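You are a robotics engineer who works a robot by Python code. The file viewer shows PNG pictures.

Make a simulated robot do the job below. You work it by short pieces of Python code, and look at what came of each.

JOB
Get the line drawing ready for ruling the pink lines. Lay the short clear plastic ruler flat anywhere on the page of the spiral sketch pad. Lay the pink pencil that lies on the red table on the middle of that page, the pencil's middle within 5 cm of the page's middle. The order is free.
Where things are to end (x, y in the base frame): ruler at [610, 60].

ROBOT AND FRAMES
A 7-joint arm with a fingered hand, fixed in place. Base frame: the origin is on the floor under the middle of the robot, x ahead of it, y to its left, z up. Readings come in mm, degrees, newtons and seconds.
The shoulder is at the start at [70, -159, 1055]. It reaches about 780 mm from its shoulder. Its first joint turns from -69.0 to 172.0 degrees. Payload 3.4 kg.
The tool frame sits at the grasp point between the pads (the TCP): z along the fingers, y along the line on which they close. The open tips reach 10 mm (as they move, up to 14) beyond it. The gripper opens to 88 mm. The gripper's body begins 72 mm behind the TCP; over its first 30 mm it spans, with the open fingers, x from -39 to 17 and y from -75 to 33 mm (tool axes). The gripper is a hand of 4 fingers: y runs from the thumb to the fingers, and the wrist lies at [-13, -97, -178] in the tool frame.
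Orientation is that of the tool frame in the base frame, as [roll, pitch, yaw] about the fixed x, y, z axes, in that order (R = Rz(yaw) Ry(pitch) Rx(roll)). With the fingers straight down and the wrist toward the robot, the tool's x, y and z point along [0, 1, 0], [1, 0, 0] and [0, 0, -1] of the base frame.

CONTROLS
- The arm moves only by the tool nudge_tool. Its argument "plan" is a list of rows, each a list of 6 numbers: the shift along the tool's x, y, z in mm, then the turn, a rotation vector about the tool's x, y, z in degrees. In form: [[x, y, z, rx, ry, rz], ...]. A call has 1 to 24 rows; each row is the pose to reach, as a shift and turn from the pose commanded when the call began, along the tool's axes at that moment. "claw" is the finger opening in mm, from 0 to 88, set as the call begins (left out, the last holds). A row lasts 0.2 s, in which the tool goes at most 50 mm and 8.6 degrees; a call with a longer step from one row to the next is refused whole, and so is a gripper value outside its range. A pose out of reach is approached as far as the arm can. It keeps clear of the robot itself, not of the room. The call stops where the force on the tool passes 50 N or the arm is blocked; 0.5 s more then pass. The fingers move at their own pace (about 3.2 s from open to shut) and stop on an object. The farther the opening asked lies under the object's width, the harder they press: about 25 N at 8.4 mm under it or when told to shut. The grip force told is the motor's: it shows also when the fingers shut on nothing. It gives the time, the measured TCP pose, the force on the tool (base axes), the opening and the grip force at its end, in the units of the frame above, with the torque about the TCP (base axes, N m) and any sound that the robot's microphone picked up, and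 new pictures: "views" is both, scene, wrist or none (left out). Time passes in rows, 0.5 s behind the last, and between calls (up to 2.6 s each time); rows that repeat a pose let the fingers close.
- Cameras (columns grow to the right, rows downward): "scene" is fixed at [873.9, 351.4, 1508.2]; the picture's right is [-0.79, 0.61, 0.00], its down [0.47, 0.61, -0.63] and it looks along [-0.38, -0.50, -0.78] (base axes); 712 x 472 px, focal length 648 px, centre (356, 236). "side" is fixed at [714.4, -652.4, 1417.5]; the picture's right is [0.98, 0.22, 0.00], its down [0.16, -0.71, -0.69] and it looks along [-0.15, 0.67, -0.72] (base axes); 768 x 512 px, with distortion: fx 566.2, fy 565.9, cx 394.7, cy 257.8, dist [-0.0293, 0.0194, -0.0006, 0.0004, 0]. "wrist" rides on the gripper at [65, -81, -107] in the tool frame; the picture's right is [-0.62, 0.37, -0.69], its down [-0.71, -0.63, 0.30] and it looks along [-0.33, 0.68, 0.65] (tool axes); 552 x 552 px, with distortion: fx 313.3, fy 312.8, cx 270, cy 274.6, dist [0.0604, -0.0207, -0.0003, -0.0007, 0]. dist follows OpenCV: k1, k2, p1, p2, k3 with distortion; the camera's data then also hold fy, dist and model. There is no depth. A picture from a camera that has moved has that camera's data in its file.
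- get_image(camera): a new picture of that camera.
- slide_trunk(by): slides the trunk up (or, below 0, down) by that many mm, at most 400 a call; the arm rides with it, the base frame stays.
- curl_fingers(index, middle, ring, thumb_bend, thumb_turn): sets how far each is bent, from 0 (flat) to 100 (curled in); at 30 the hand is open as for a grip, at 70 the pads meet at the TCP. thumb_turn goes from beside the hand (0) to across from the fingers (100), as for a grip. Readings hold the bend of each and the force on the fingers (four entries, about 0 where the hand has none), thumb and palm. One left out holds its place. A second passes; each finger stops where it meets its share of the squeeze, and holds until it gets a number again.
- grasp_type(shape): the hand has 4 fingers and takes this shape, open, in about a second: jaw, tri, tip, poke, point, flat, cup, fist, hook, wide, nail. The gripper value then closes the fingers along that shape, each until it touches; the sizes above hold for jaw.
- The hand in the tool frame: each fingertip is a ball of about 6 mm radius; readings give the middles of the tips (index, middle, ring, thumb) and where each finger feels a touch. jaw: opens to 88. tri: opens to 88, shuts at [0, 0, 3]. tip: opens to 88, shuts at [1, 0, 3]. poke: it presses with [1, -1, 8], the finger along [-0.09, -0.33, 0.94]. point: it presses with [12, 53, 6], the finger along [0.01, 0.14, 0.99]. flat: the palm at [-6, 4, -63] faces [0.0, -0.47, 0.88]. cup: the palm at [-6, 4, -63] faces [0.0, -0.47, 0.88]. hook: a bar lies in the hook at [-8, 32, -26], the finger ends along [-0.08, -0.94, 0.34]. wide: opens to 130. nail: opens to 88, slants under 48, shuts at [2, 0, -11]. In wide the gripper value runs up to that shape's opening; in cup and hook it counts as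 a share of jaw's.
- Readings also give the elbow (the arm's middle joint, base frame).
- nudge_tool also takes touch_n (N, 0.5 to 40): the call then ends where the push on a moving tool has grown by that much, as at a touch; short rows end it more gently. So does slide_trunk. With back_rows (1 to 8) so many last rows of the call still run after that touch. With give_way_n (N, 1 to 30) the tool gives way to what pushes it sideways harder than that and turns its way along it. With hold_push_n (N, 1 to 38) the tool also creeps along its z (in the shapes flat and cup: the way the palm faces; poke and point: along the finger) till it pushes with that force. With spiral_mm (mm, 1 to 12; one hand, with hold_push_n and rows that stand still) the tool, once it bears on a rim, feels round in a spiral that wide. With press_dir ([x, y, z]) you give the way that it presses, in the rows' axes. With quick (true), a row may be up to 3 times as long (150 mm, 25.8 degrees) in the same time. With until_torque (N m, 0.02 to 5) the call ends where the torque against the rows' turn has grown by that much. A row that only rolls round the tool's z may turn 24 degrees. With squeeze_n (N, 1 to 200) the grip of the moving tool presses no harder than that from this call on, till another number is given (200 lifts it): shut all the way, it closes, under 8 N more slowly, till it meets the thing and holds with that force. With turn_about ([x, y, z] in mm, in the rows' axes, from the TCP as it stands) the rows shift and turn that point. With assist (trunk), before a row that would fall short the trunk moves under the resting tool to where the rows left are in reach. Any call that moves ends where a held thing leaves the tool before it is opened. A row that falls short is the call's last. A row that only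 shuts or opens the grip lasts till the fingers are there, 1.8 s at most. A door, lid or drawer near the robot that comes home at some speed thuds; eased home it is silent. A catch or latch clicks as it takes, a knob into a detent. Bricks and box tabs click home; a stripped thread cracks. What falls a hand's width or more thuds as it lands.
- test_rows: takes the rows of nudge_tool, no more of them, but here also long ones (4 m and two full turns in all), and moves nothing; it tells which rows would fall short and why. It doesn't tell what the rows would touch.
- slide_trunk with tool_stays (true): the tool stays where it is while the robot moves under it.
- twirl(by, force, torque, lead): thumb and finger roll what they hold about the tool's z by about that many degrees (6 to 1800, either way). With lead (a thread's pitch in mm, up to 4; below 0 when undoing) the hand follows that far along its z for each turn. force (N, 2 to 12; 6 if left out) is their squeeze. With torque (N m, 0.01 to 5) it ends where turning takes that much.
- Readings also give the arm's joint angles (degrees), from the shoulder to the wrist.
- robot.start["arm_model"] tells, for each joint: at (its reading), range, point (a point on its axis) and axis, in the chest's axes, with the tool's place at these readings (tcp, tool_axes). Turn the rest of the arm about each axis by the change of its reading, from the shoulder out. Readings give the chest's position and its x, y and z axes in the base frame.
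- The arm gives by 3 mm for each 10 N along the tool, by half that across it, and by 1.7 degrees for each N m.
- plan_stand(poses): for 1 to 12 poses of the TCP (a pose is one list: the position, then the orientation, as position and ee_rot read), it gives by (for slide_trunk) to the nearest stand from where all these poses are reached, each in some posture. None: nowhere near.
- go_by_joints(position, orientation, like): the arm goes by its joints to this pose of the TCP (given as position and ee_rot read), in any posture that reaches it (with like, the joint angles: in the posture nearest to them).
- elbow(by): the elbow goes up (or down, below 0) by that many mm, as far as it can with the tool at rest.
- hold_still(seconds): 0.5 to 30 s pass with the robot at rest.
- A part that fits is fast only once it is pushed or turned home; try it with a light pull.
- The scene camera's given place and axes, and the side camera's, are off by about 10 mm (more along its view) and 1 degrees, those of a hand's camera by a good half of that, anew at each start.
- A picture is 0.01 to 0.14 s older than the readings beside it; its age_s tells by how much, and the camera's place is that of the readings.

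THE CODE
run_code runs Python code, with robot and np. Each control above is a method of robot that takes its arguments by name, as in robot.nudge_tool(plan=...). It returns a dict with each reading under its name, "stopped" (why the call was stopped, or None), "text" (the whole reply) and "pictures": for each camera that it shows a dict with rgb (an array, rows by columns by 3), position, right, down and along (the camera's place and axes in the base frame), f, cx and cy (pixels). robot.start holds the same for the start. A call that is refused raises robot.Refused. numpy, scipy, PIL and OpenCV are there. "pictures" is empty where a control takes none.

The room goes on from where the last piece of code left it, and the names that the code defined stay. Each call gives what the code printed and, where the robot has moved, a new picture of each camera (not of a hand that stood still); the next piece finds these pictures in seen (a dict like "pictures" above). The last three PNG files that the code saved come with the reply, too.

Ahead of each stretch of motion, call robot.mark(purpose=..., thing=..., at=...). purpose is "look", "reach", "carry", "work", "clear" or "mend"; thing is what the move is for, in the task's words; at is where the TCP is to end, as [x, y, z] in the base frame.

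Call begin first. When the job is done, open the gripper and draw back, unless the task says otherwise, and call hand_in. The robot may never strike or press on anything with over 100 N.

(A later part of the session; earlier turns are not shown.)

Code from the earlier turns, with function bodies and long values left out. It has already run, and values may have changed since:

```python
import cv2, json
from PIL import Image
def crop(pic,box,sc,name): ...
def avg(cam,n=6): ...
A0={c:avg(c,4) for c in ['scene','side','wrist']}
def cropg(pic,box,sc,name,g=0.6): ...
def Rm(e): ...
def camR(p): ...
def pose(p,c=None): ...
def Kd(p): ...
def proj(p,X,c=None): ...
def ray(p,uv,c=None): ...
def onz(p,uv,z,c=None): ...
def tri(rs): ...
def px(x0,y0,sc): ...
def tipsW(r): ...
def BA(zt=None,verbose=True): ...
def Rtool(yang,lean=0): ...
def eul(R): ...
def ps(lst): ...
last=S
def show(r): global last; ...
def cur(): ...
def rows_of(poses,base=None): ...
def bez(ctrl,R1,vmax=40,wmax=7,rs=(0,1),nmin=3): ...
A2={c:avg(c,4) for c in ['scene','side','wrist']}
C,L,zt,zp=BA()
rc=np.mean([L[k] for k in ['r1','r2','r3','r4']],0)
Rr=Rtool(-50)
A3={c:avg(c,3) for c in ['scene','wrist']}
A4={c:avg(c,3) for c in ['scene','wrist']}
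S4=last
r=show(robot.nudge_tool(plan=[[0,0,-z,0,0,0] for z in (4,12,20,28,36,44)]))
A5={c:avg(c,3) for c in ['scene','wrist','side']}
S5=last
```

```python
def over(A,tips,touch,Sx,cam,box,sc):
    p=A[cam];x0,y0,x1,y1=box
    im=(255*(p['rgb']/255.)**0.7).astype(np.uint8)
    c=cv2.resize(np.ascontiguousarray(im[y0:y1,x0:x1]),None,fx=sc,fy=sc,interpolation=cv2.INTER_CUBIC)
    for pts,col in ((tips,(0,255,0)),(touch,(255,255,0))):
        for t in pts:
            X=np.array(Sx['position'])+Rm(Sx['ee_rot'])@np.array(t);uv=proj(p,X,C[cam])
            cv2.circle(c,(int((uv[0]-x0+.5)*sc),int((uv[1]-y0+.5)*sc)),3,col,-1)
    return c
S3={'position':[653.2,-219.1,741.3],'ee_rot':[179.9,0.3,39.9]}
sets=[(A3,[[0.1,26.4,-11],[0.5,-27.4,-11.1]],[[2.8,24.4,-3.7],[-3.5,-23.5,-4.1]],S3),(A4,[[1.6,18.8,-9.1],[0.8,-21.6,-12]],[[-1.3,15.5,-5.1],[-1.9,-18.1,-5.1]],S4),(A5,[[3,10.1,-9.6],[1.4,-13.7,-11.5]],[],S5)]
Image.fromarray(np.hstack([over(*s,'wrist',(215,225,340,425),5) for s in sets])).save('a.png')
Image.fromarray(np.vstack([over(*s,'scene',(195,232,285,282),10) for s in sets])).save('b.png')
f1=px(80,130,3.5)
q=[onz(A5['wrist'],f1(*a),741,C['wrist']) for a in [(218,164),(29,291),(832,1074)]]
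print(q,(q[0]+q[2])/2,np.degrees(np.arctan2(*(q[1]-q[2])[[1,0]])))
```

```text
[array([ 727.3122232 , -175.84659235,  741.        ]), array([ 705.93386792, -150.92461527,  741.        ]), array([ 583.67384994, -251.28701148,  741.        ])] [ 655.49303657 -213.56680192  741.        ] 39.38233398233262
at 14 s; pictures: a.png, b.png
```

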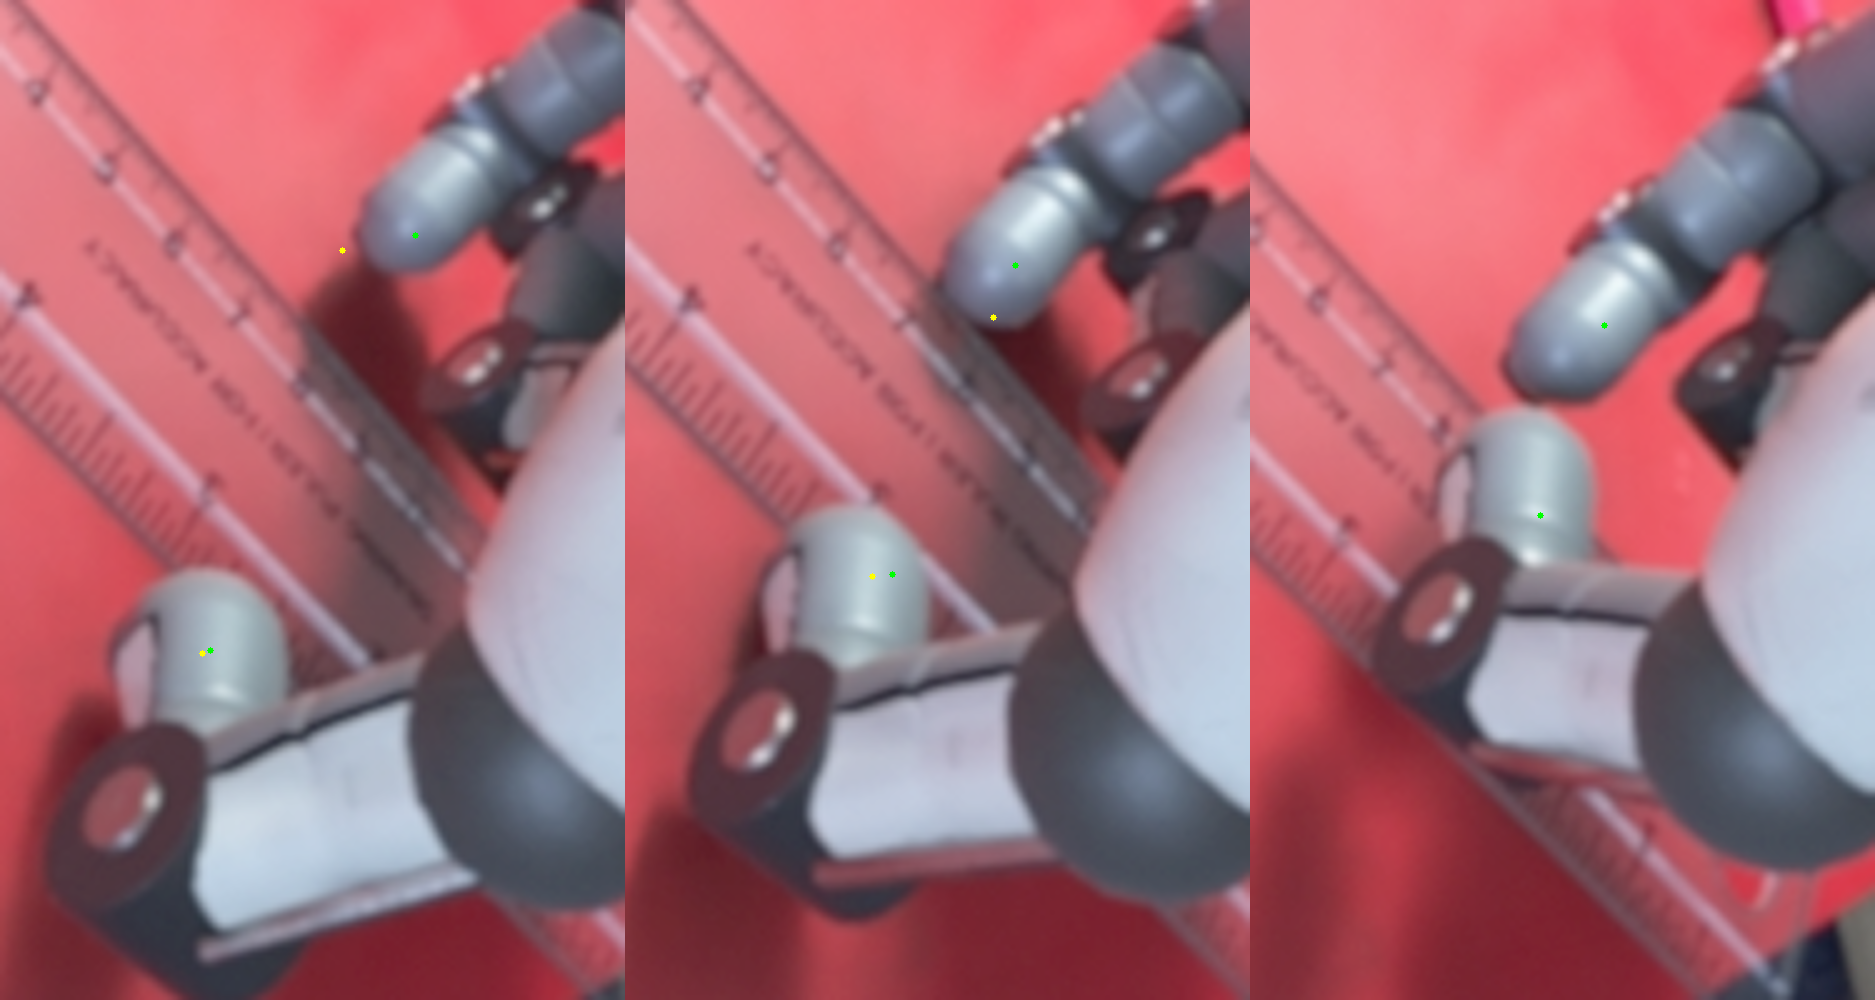

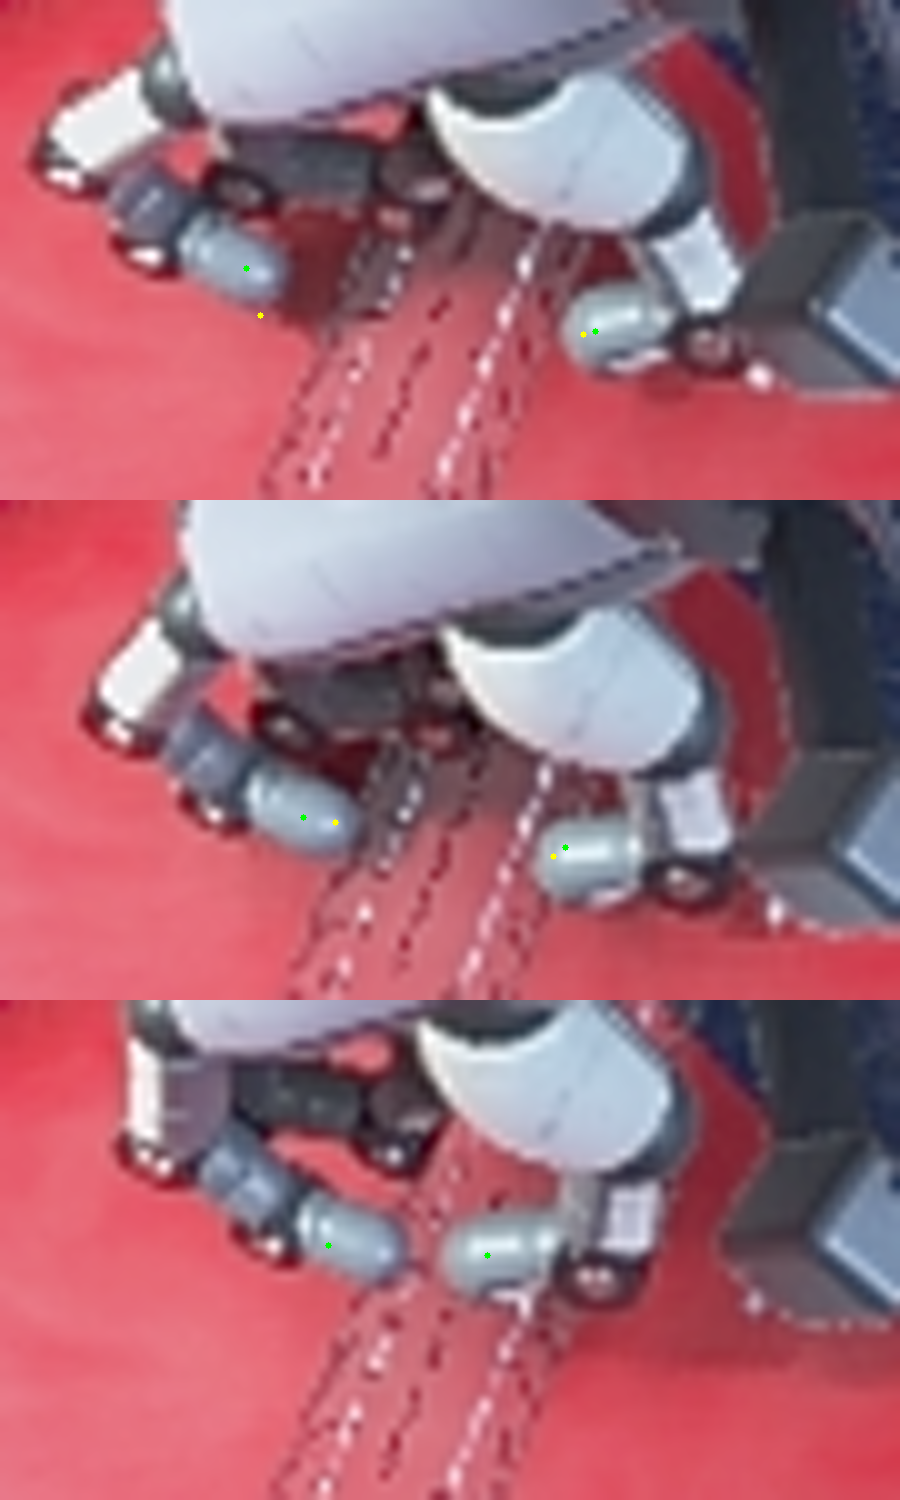

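```python
def rect(p,c,cen,ang,z,sc=6,Lx=100,Ly=45):
    a=np.radians(ang);u=np.array([np.cos(a),np.sin(a),0]);n=np.array([u[1],-u[0],0])
    gx,gy=np.meshgrid(np.arange(-Lx*sc,Lx*sc)/sc,np.arange(-Ly*sc,Ly*sc)/sc)
    X=np.array([cen[0],cen[1],z])+gx.reshape(-1,1)*u+gy.reshape(-1,1)*n
    uv=proj(p,X,c).reshape(*gx.shape,2).astype(np.float32)
    im=cv2.remap(p['rgb'],uv[...,0],uv[...,1],cv2.INTER_CUBIC)
    for x in (-80,0,80):
        for y in (-16,0,16): cv2.drawMarker(im,(int((x+Lx)*sc),int((y+Ly)*sc)),(0,255,0),cv2.MARKER_CROSS,10,1)
    return im
Image.fromarray(np.vstack([rect(A['wrist'],C['wrist'],rc,40,742,Ly=32) for A in (A3,A4,A5)])).save('a.png')
Image.fromarray(np.vstack([rect(A['scene'],C['scene'],rc,40,742,Ly=32) for A in (A3,A4,A5)])).save('b.png')
r=robot.get_image(camera='wrist');print(r.keys())
cropg(r['pictures']['wrist'],(225,240,335,390),8,'c.png',0.7)
def intool(A,Sx,cam,uv,x):
    t,v=ray(A[cam],uv,C[cam]);R=Rm(Sx['ee_rot']);t=R.T@(t-np.array(Sx['position']));v=R.T@v
    return (t+v*(x-t[0])/v[0]).round(1)
g=px(215,225,5);h=px(195,232,10)
print('A3 thumb IP',intool(A3,S3,'wrist',g(127,810),7),intool(A3,S3,'scene',h(710,345),7),'DIP',intool(A3,S3,'wrist',g(468,88),6),intool(A3,S3,'scene',h(147,255),6))
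print('A4 thumb IP',intool(A4,S4,'wrist',g(758-625,728),7),intool(A4,S4,'scene',h(688,380),7),'DIP',intool(A4,S4,'wrist',g(1050-625,130),7),intool(A4,S4,'scene',h(210,315),7))
```

```text
dict_keys(['stopped', 'text', 'taken', 'pictures'])
A3 thumb IP [  7.  -47.1 -20.7] [  7.  -48.1 -21.9] DIP [  6.   42.  -16.8] [  6.   38.2 -18.6]
A4 thumb IP [  7.  -41.3 -14.3] [  7.  -43.  -18.1] DIP [  7.   33.7 -12. ] [  7.   30.7 -13.3]
at 14 s; pictures: a.png, b.png, c.png
```

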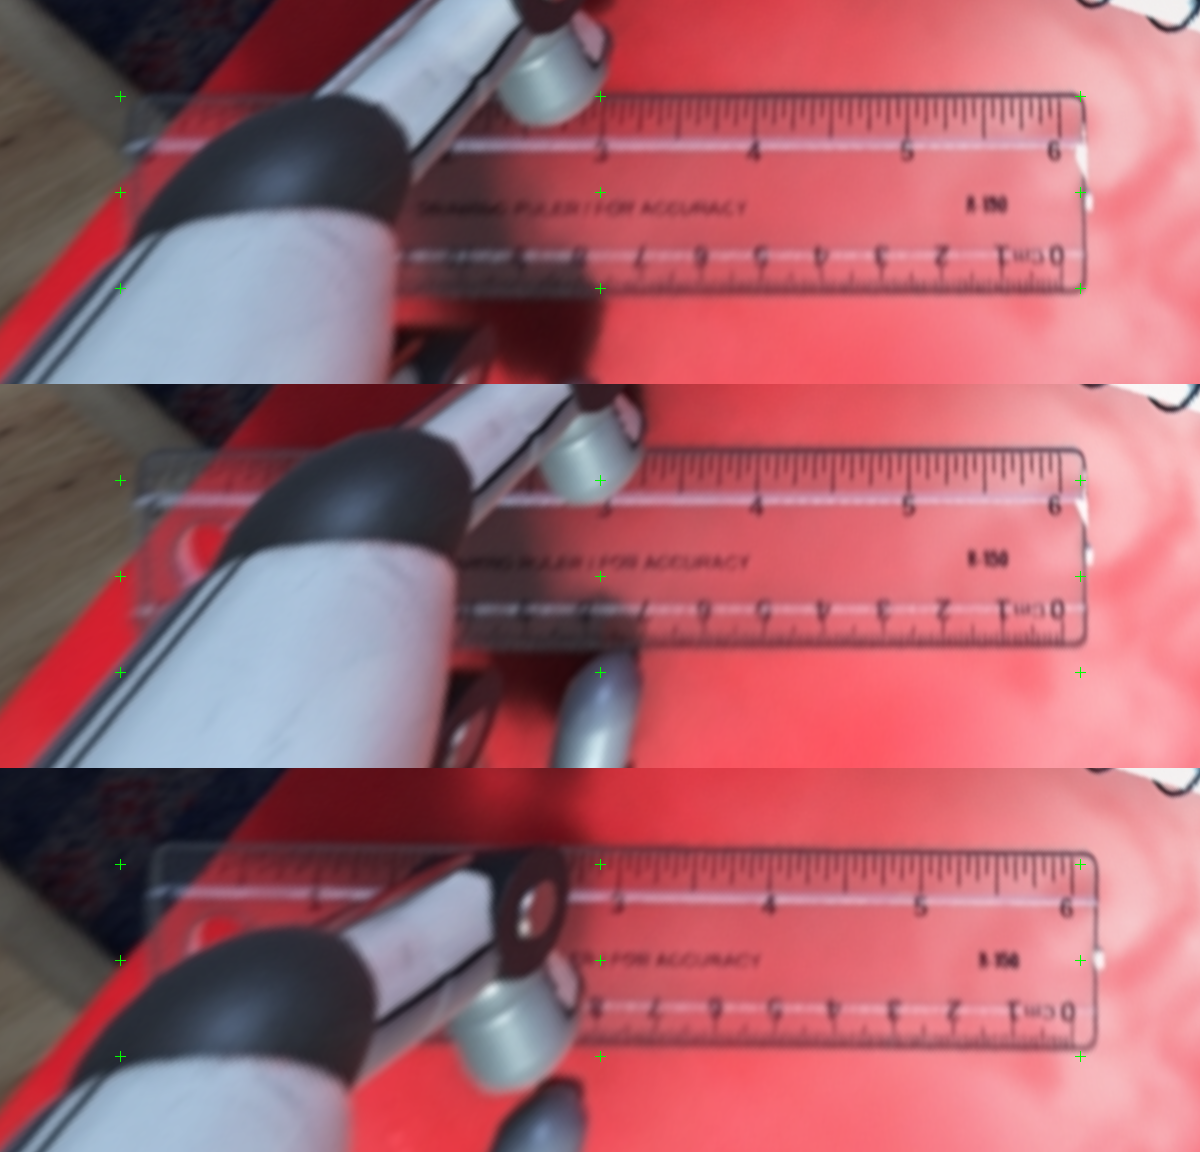

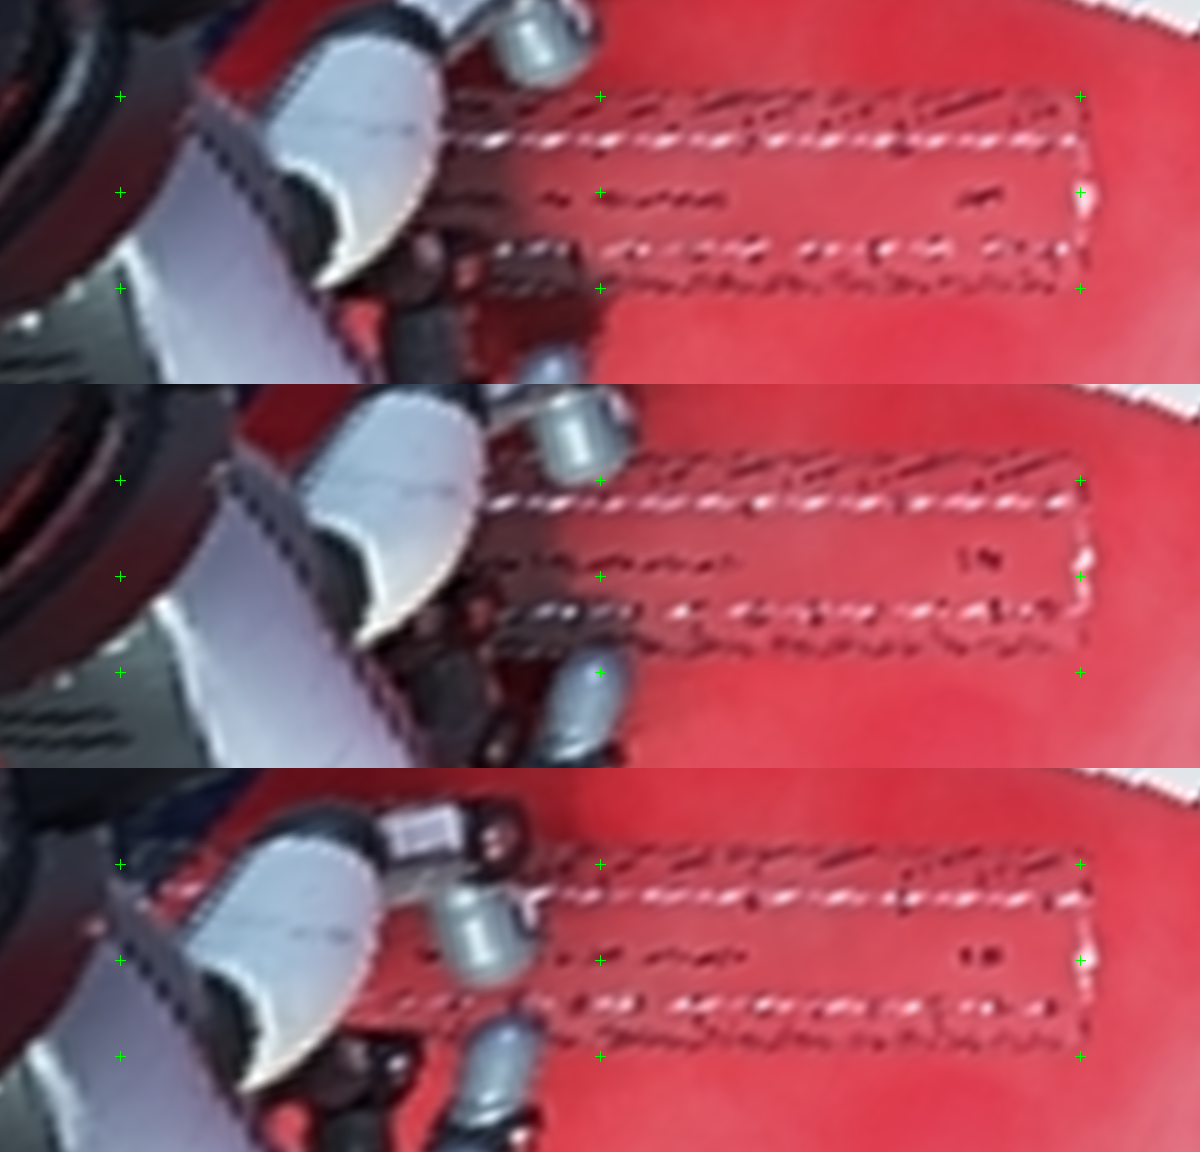

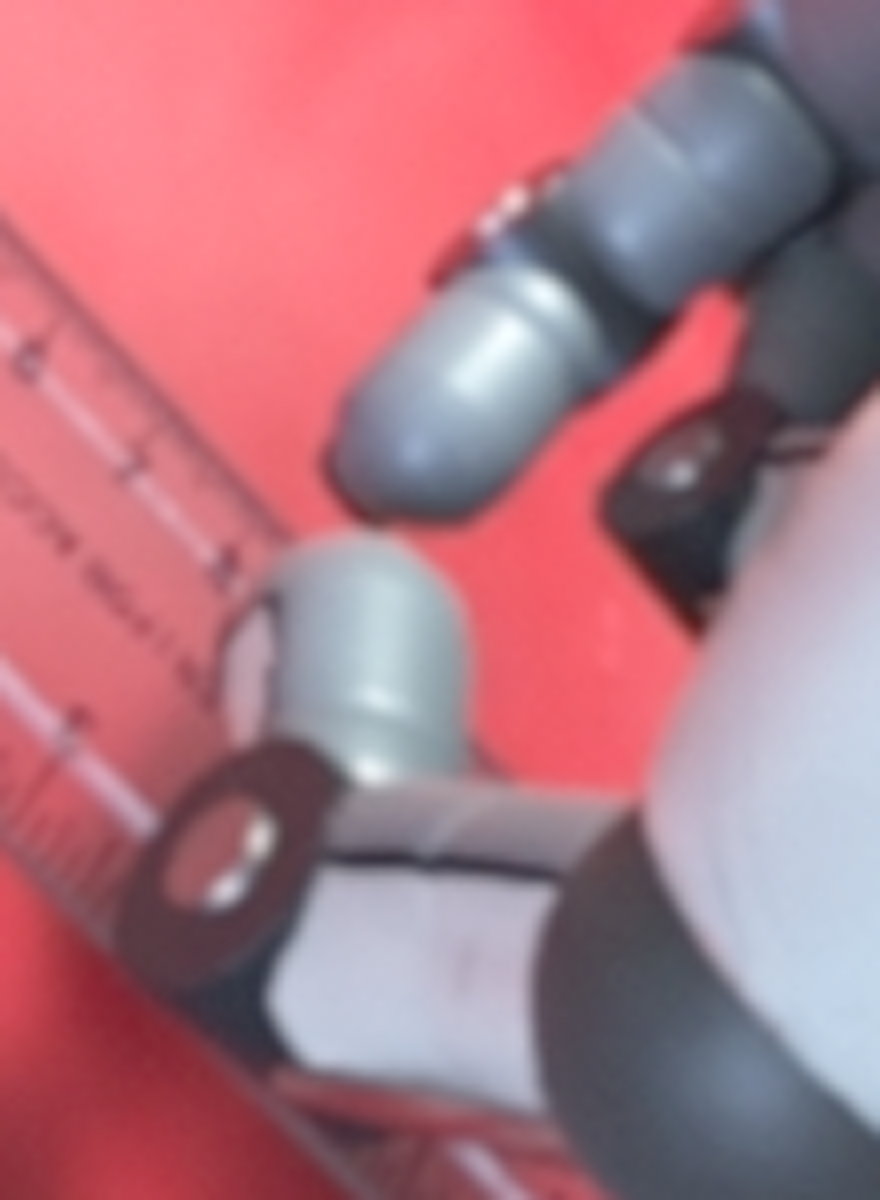

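```python
def edgepts(p,c,ys,z=740.5):
    out=[]
    for y in ys:
        xs=np.arange(575,605,0.2);uv=proj(p,np.c_[xs,np.full_like(xs,y),np.full_like(xs,z)],c).astype(np.float32)
        v=cv2.remap(p['rgb'],uv[None,:,0],uv[None,:,1],cv2.INTER_LINEAR)[0].astype(float)
        s=v[:,0];th=(s[:20].mean()+s[-20:].mean())/2
        out.append((y,round(xs[np.argmax(s>th)],1)))
    return out
print(edgepts(A0['scene'],C['scene'],[-350,-300,-220,-180,-140,-100,180]))
print(edgepts(A0['side'],C['side'],[-350,-300,-220,-180,-140,-100,200]))
for A in (A2,A3,A4,A5): print(edgepts(A['wrist'],C['wrist'],[-230,-215,-200,-185,-170]))
R0=Rtool(-90)
print(robot.test_rows(plan=rows_of([([653.5,-216,737],Rr),([630,-216,737],Rtool(-70)),([607,-216,737],R0),([578,-216,731],R0),([580,-216,790],R0),([630,-80,800],Rtool(-30)),([612,60,790],Rtool(23)),([612,60,748],Rtool(23))]))['text'])
```

```text
[(-350, np.float64(589.0)), (-300, np.float64(589.2)), (-220, np.float64(589.6)), (-180, np.float64(589.8)), (-140, np.float64(590.0)), (-100, np.float64(590.0)), (180, np.float64(590.8))]
[(-350, np.float64(588.0)), (-300, np.float64(588.4)), (-220, np.float64(588.8)), (-180, np.float64(589.2)), (-140, np.float64(589.4)), (-100, np.float64(589.6)), (200, np.float64(590.8))]
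[(-230, np.float64(589.4)), (-215, np.float64(589.8)), (-200, np.float64(590.0)), (-185, np.float64(590.0)), (-170, np.float64(590.2))]
[(-230, np.float64(590.8)), (-215, np.float64(590.8)), (-200, np.float64(591.0)), (-185, np.float64(591.0)), (-170, np.float64(590.8))]
[(-230, np.float64(590.4)), (-215, np.float64(590.6)), (-200, np.float64(590.4)), (-185, np.float64(590.8)), (-170, np.float64(591.0))]
[(-230, np.float64(592.6)), (-215, np.float64(592.8)), (-200, np.float64(593.0)), (-185, np.float64(592.8)), (-170, np.float64(593.0))]
every row is in reach
fingertips at the last pose, as now bent (base frame): [[615.0, 66.0, 758.0], [612.0, 53.0, 788.0], [615.0, 40.0, 794.0], [600.0, 59.0, 759.0]]
at 14 s; pictures: scene, wrist, side
```

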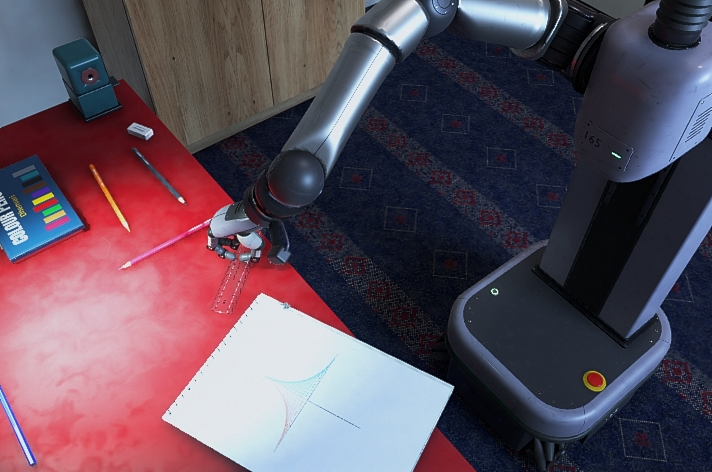

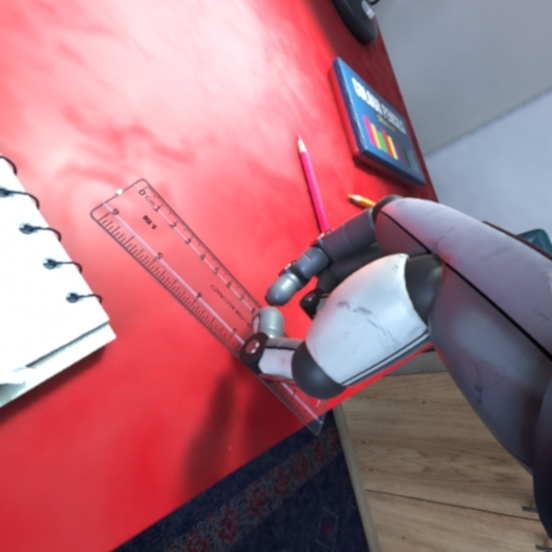

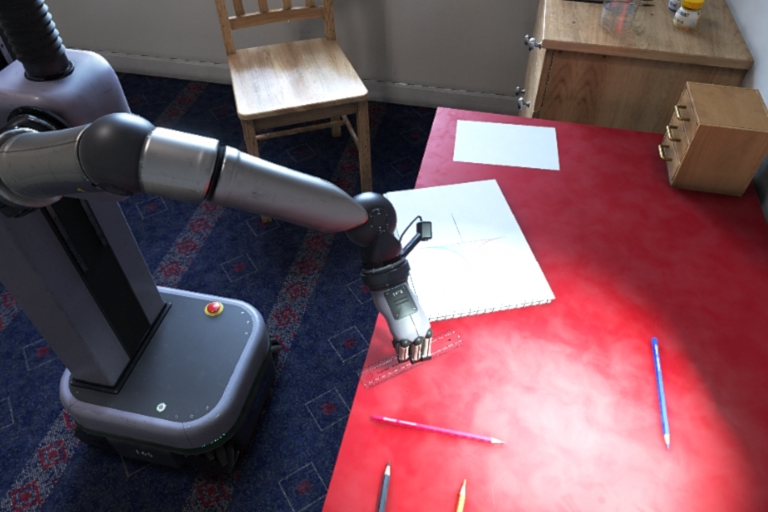

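```python
robot.mark(purpose='mend',thing='short clear plastic ruler',at=[653,-216,737])
p0,R0_=cur();tg=np.array([653.0,-216.8,741.5])
es=[0.05,0.15,0.3,0.48,0.66,0.82,0.94,1]
r=show(robot.nudge_tool(plan=rows_of([(p0+(tg-p0)*e,Rr) for e in es]),claw=42,squeeze_n=200))
print(r['grip_width'])
if r['grip_width']>39:
    r=show(robot.nudge_tool(plan=[[0,0,2,0,0,0],[0,0,3.5,0,0,0]]+[[0,0,4,0,0,0]]*3,hold_push_n=3))
    if r['wrist_force'][2]>1.5:
        r=show(robot.nudge_tool(plan=[[0]*6]*2,claw=0,squeeze_n=3,hold_push_n=3))
A6={c:avg(c,2) for c in ['scene','wrist']};S6=last
cropg(A6['wrist'],(140,180,400,440),4,'a.png',0.8)
Image.fromarray(np.vstack([rect(A6[c],C[c],rc,40,742,Ly=32) for c in ('wrist','scene')])).save('b.png')
```

```text
{'stopped': None, 't': 15.6, 'position': [652.7, -216.4, 741.2], 'ee_rot': [179.9, 0.3, 39.9], 'wrist_force': [-0.2, 0.2, 0.5], 'grip_width': 41.3, 'grasp_force': 0.0, 'finger forces': [0.0, 0.0, 0.0, 0.0, 0.0, 0.0], 'fingertips': [[1.4, 26.4, -11.3], [-7.8, -3.3, -39.9], [-20.9, -5.1, -45.8], [0.7, -26.9, -10.8]], 'joint angles': [118.5, 14.8, 25.9, 66.1, 101.9, 55.0, -87.1]}
["joints allow a turn about the tool's z of: [40.0, -60.0]"]
41.3
{'stopped': None, 't': 17.1, 'position': [651.6, -215.1, 735.5], 'ee_rot': [179.8, 0.2, 39.9], 'wrist_force': [-0.3, -1.5, 4.2], 'grip_width': 42.4, 'grasp_force': 0.1, 'finger forces': [1.3, 0.0, 0.1, 0.0, 2.4, 0.0], 'fingertips': [[1.4, 26.4, -11.3], [-7.8, -3.3, -39.9], [-20.9, -5.1, -45.8], [0.7, -26.9, -10.8]], 'joint angles': [117.7, 14.6, 25.7, 65.9, 101.4, 54.3, -86.3]}
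['mean force: [0.54, -0.63, 3.53]', 'touch: [[2.8, 24.8, -4.1], -, -, [-1.4, -22.9, -3.6]]', "joints allow a turn about the tool's z of: [40.0, -60.0]"]
{'stopped': None, 't': 18.6, 'position': [652.1, -214.4, 735.3], 'ee_rot': [179.8, 0.1, 39.9], 'wrist_force': [-1.6, 0.7, 4.3], 'grip_width': 27.2, 'grasp_force': 3.1, 'finger forces': [5.6, 0.1, 0.0, 0.1, 5.4, 0.1], 'fingertips': [[1.3, 20.0, -10.4], [-7.2, -3.2, -43.8], [-20.6, -4.9, -50.1], [0.4, -21.4, -10.7]], 'joint angles': [117.7, 14.6, 25.7, 65.9, 101.4, 54.3, -86.3]}
['mean force: [-1.24, 0.55, 3.45]', 'touch: [[0.6, 15.5, -4.5], -, -, [-1.9, -17.8, -5.2]]', "joints allow a turn about the tool's z of: [40.0, -60.0]"]
at 19 s; pictures: scene, wrist, side, a.png, b.png
```

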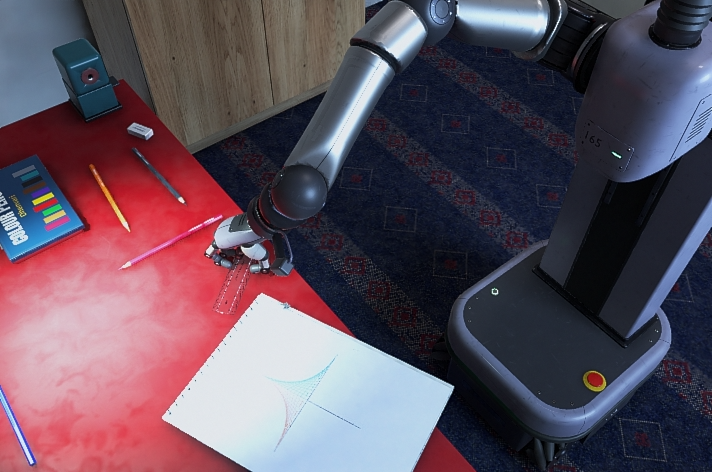

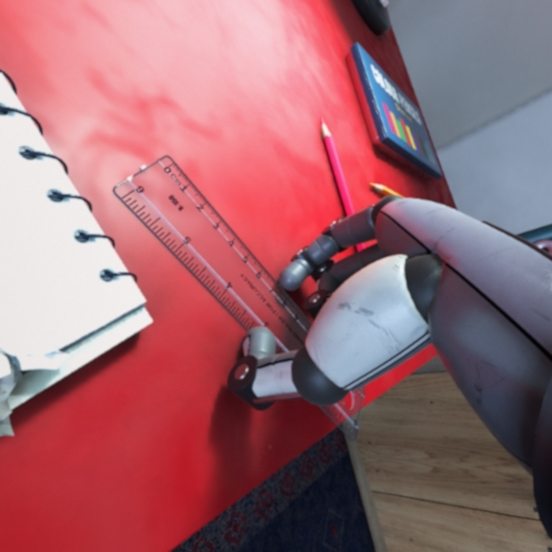

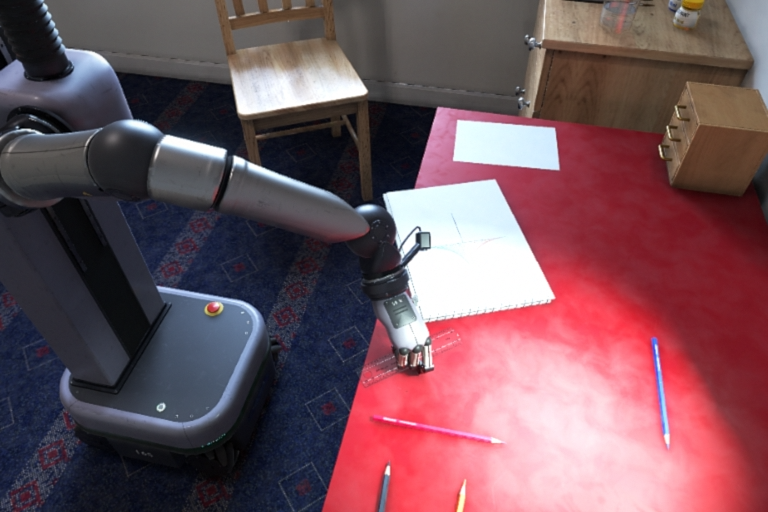

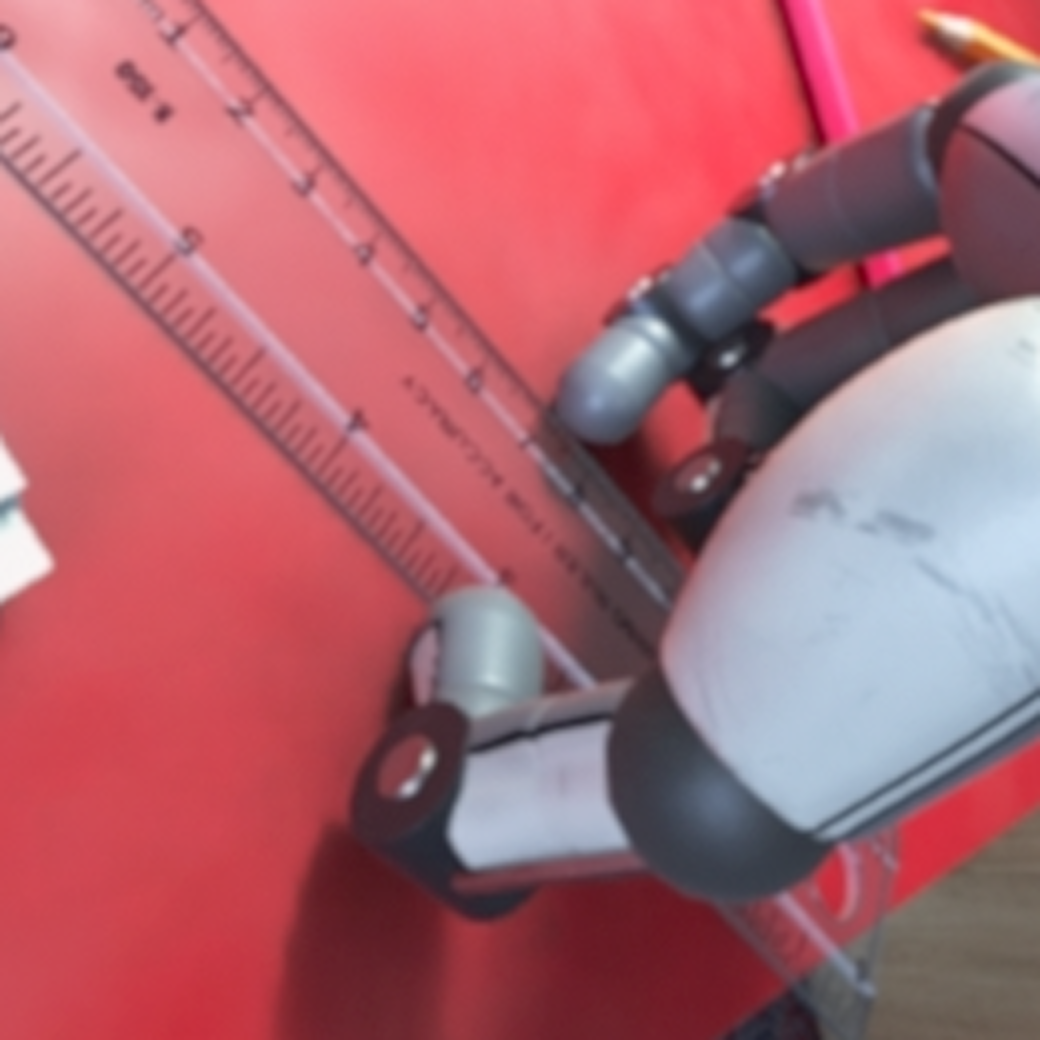

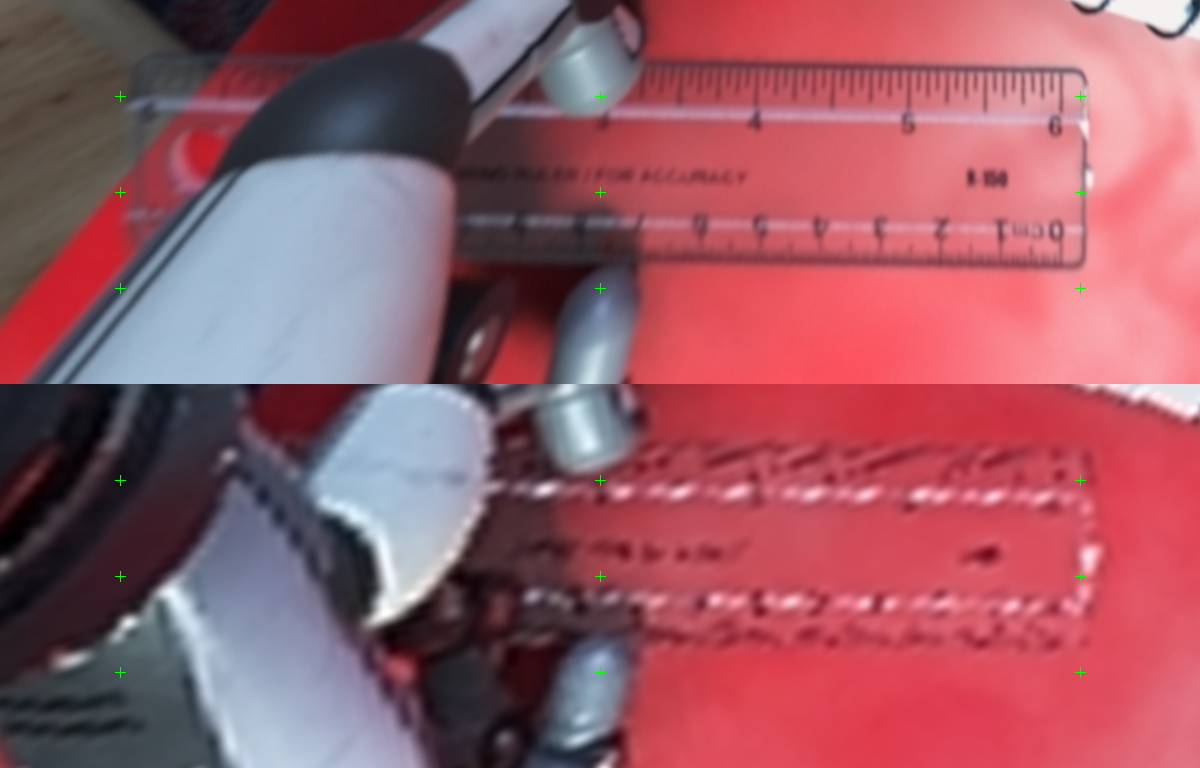

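```python
robot.mark(purpose='work',thing='short clear plastic ruler',at=[609,-216,736])
p0,R0_=cur()
path=bez([[609,-216,p0[2]]],Rtool(-89.5),vmax=9,wmax=6)
r=show(robot.nudge_tool(plan=rows_of(path),hold_push_n=2.5))
A7={c:avg(c,3) for c in ['scene','wrist','side']};S7=last
cropg(A7['wrist'],(140,180,400,440),4,'a.png',0.8)
Image.fromarray(np.vstack([rect(A7[c],C[c],[610,-215],0,742,Ly=32) for c in ('wrist','scene','side')])).save('b.png')
```

```text
{'stopped': None, 't': 21.0, 'position': [609.6, -217.2, 735.5], 'ee_rot': [-179.8, -0.2, 0.6], 'wrist_force': [0.7, -0.1, 2.3], 'grip_width': 27.0, 'grasp_force': 3.1, 'finger forces': [5.4, 0.0, 0.0, 0.1, 4.1, 0.0], 'fingertips': [[1.3, 20.0, -10.4], [-7.2, -3.2, -43.8], [-20.6, -4.9, -50.1], [0.4, -21.4, -10.7]], 'joint angles': [114.9, 9.2, 25.3, 58.9, 113.7, 77.8, -59.5]}
['touch: [[0.5, 15.2, -5.1], -, -, [-1.8, -18.0, -2.8]]', "joints allow a turn about the tool's z of: [20.0, -110.0]"]
at 21 s; pictures: scene, wrist, side, a.png, b.png
```

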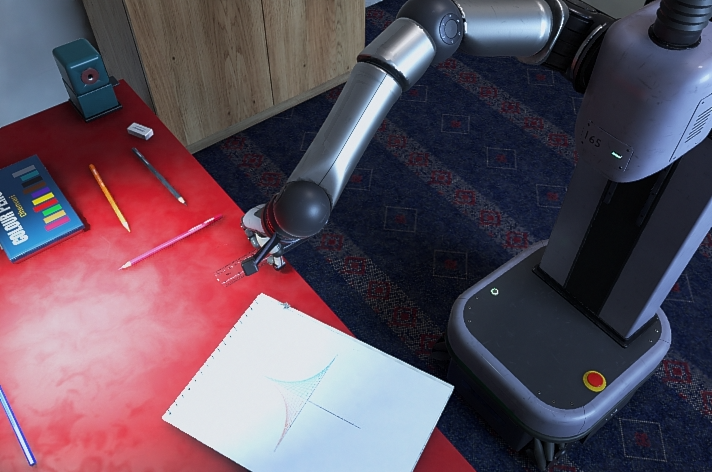

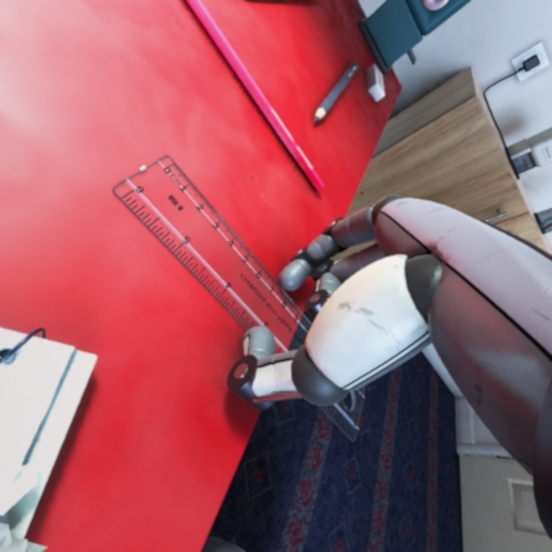

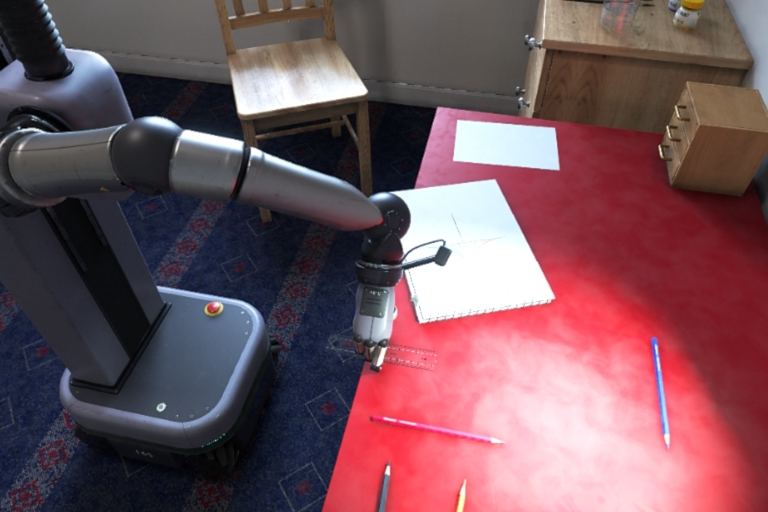

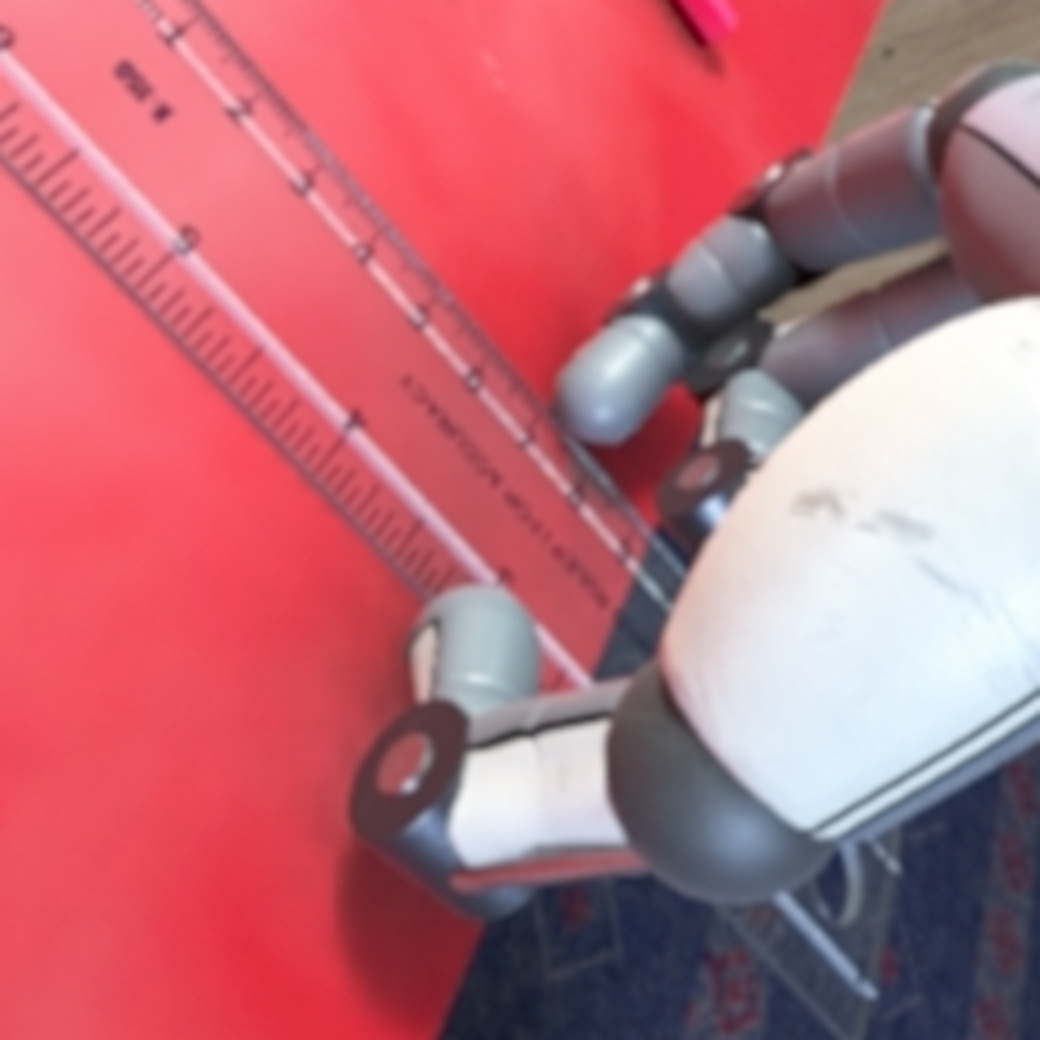

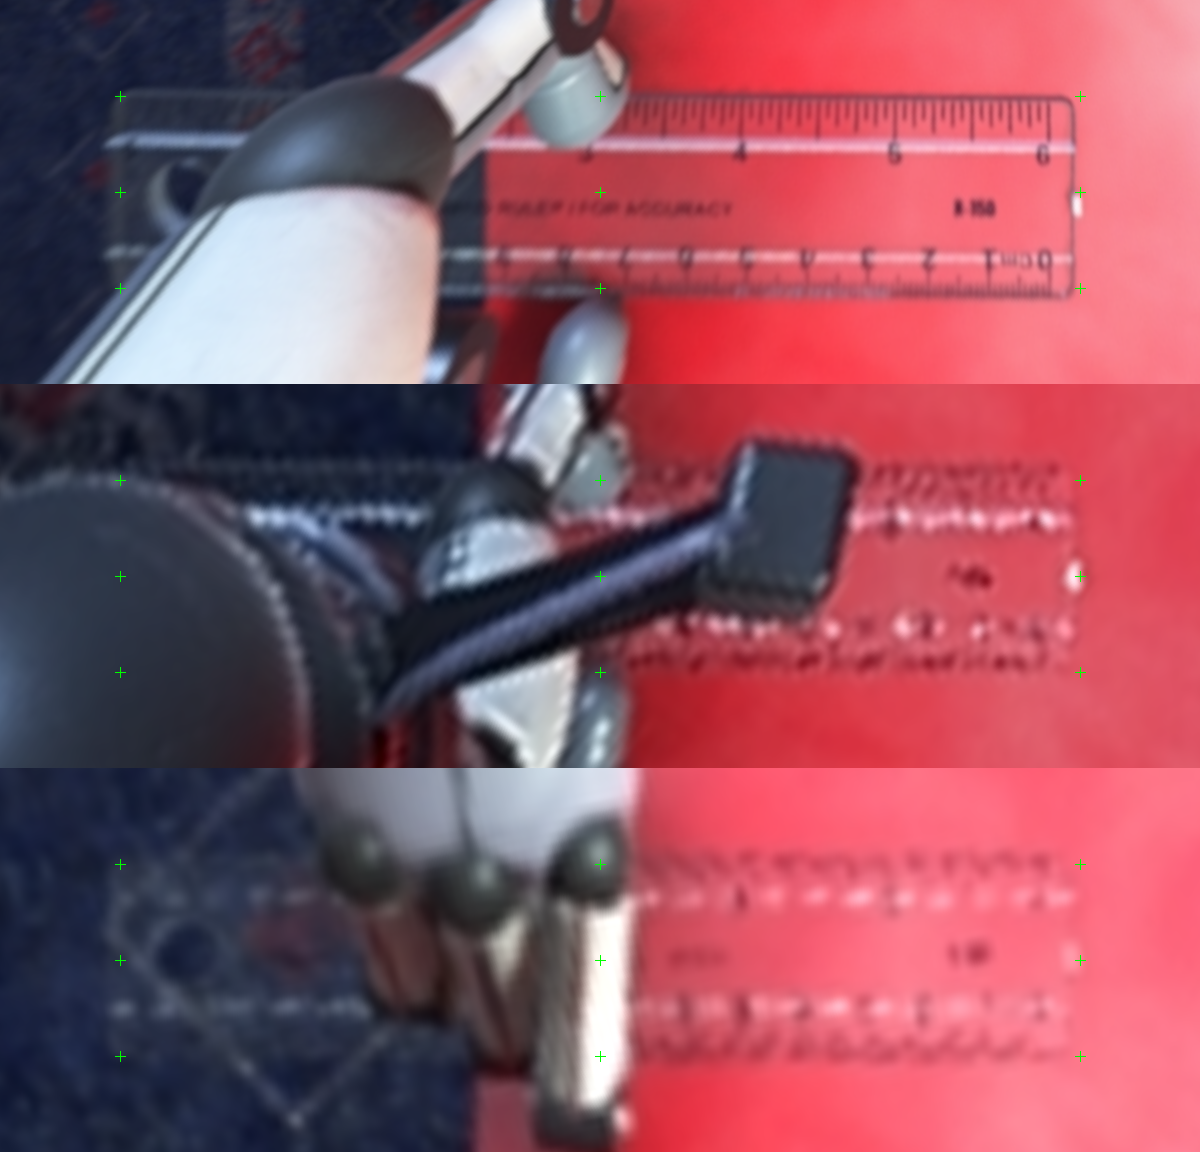

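```python
robot.mark(purpose='reach',thing='short clear plastic ruler',at=[580,-217,731])
plan=[[0,0,0,0,0,0],[0,0,-1,0,0,0],[-3,0,-3,0,0,0],[-12,-0.2,-4,0,0,0],[-23,-0.3,-4,0,0,0],[-29,-0.4,-2.5,0,0,0],[-29.5,-0.4,1,0,0,0],[-29.5,-0.4,4.2,0,0,0]]
r=show(robot.nudge_tool(plan=plan,claw=42))
A8={c:avg(c,3) for c in ['scene','wrist','side']};S8=last
cropg(A8['wrist'],(140,180,400,440),4,'a.png',0.8)
Image.fromarray(np.vstack([rect(A8[c],C[c],[610,-215],0,742,Ly=32) for c in ('wrist','scene','side')])).save('b.png')
```

```text
{'stopped': None, 't': 24.1, 'position': [580.5, -216.8, 730.7], 'ee_rot': [-179.7, -0.2, 0.6], 'wrist_force': [0.0, 0.1, 0.5], 'grip_width': 41.5, 'grasp_force': 0.0, 'finger forces': [0.1, 0.0, 0.0, 0.0, 0.0, 0.0], 'fingertips': [[0.8, 27.1, -11.2], [-8.2, -3.5, -39.9], [-21.2, -6.4, -44.9], [1.2, -27.1, -11.3]], 'joint angles': [120.3, 11.8, 24.4, 71.7, 112.0, 75.0, -52.9]}
["joints allow a turn about the tool's z of: [40.0, -90.0]"]
at 24 s; pictures: scene, wrist, side, a.png, b.png
```

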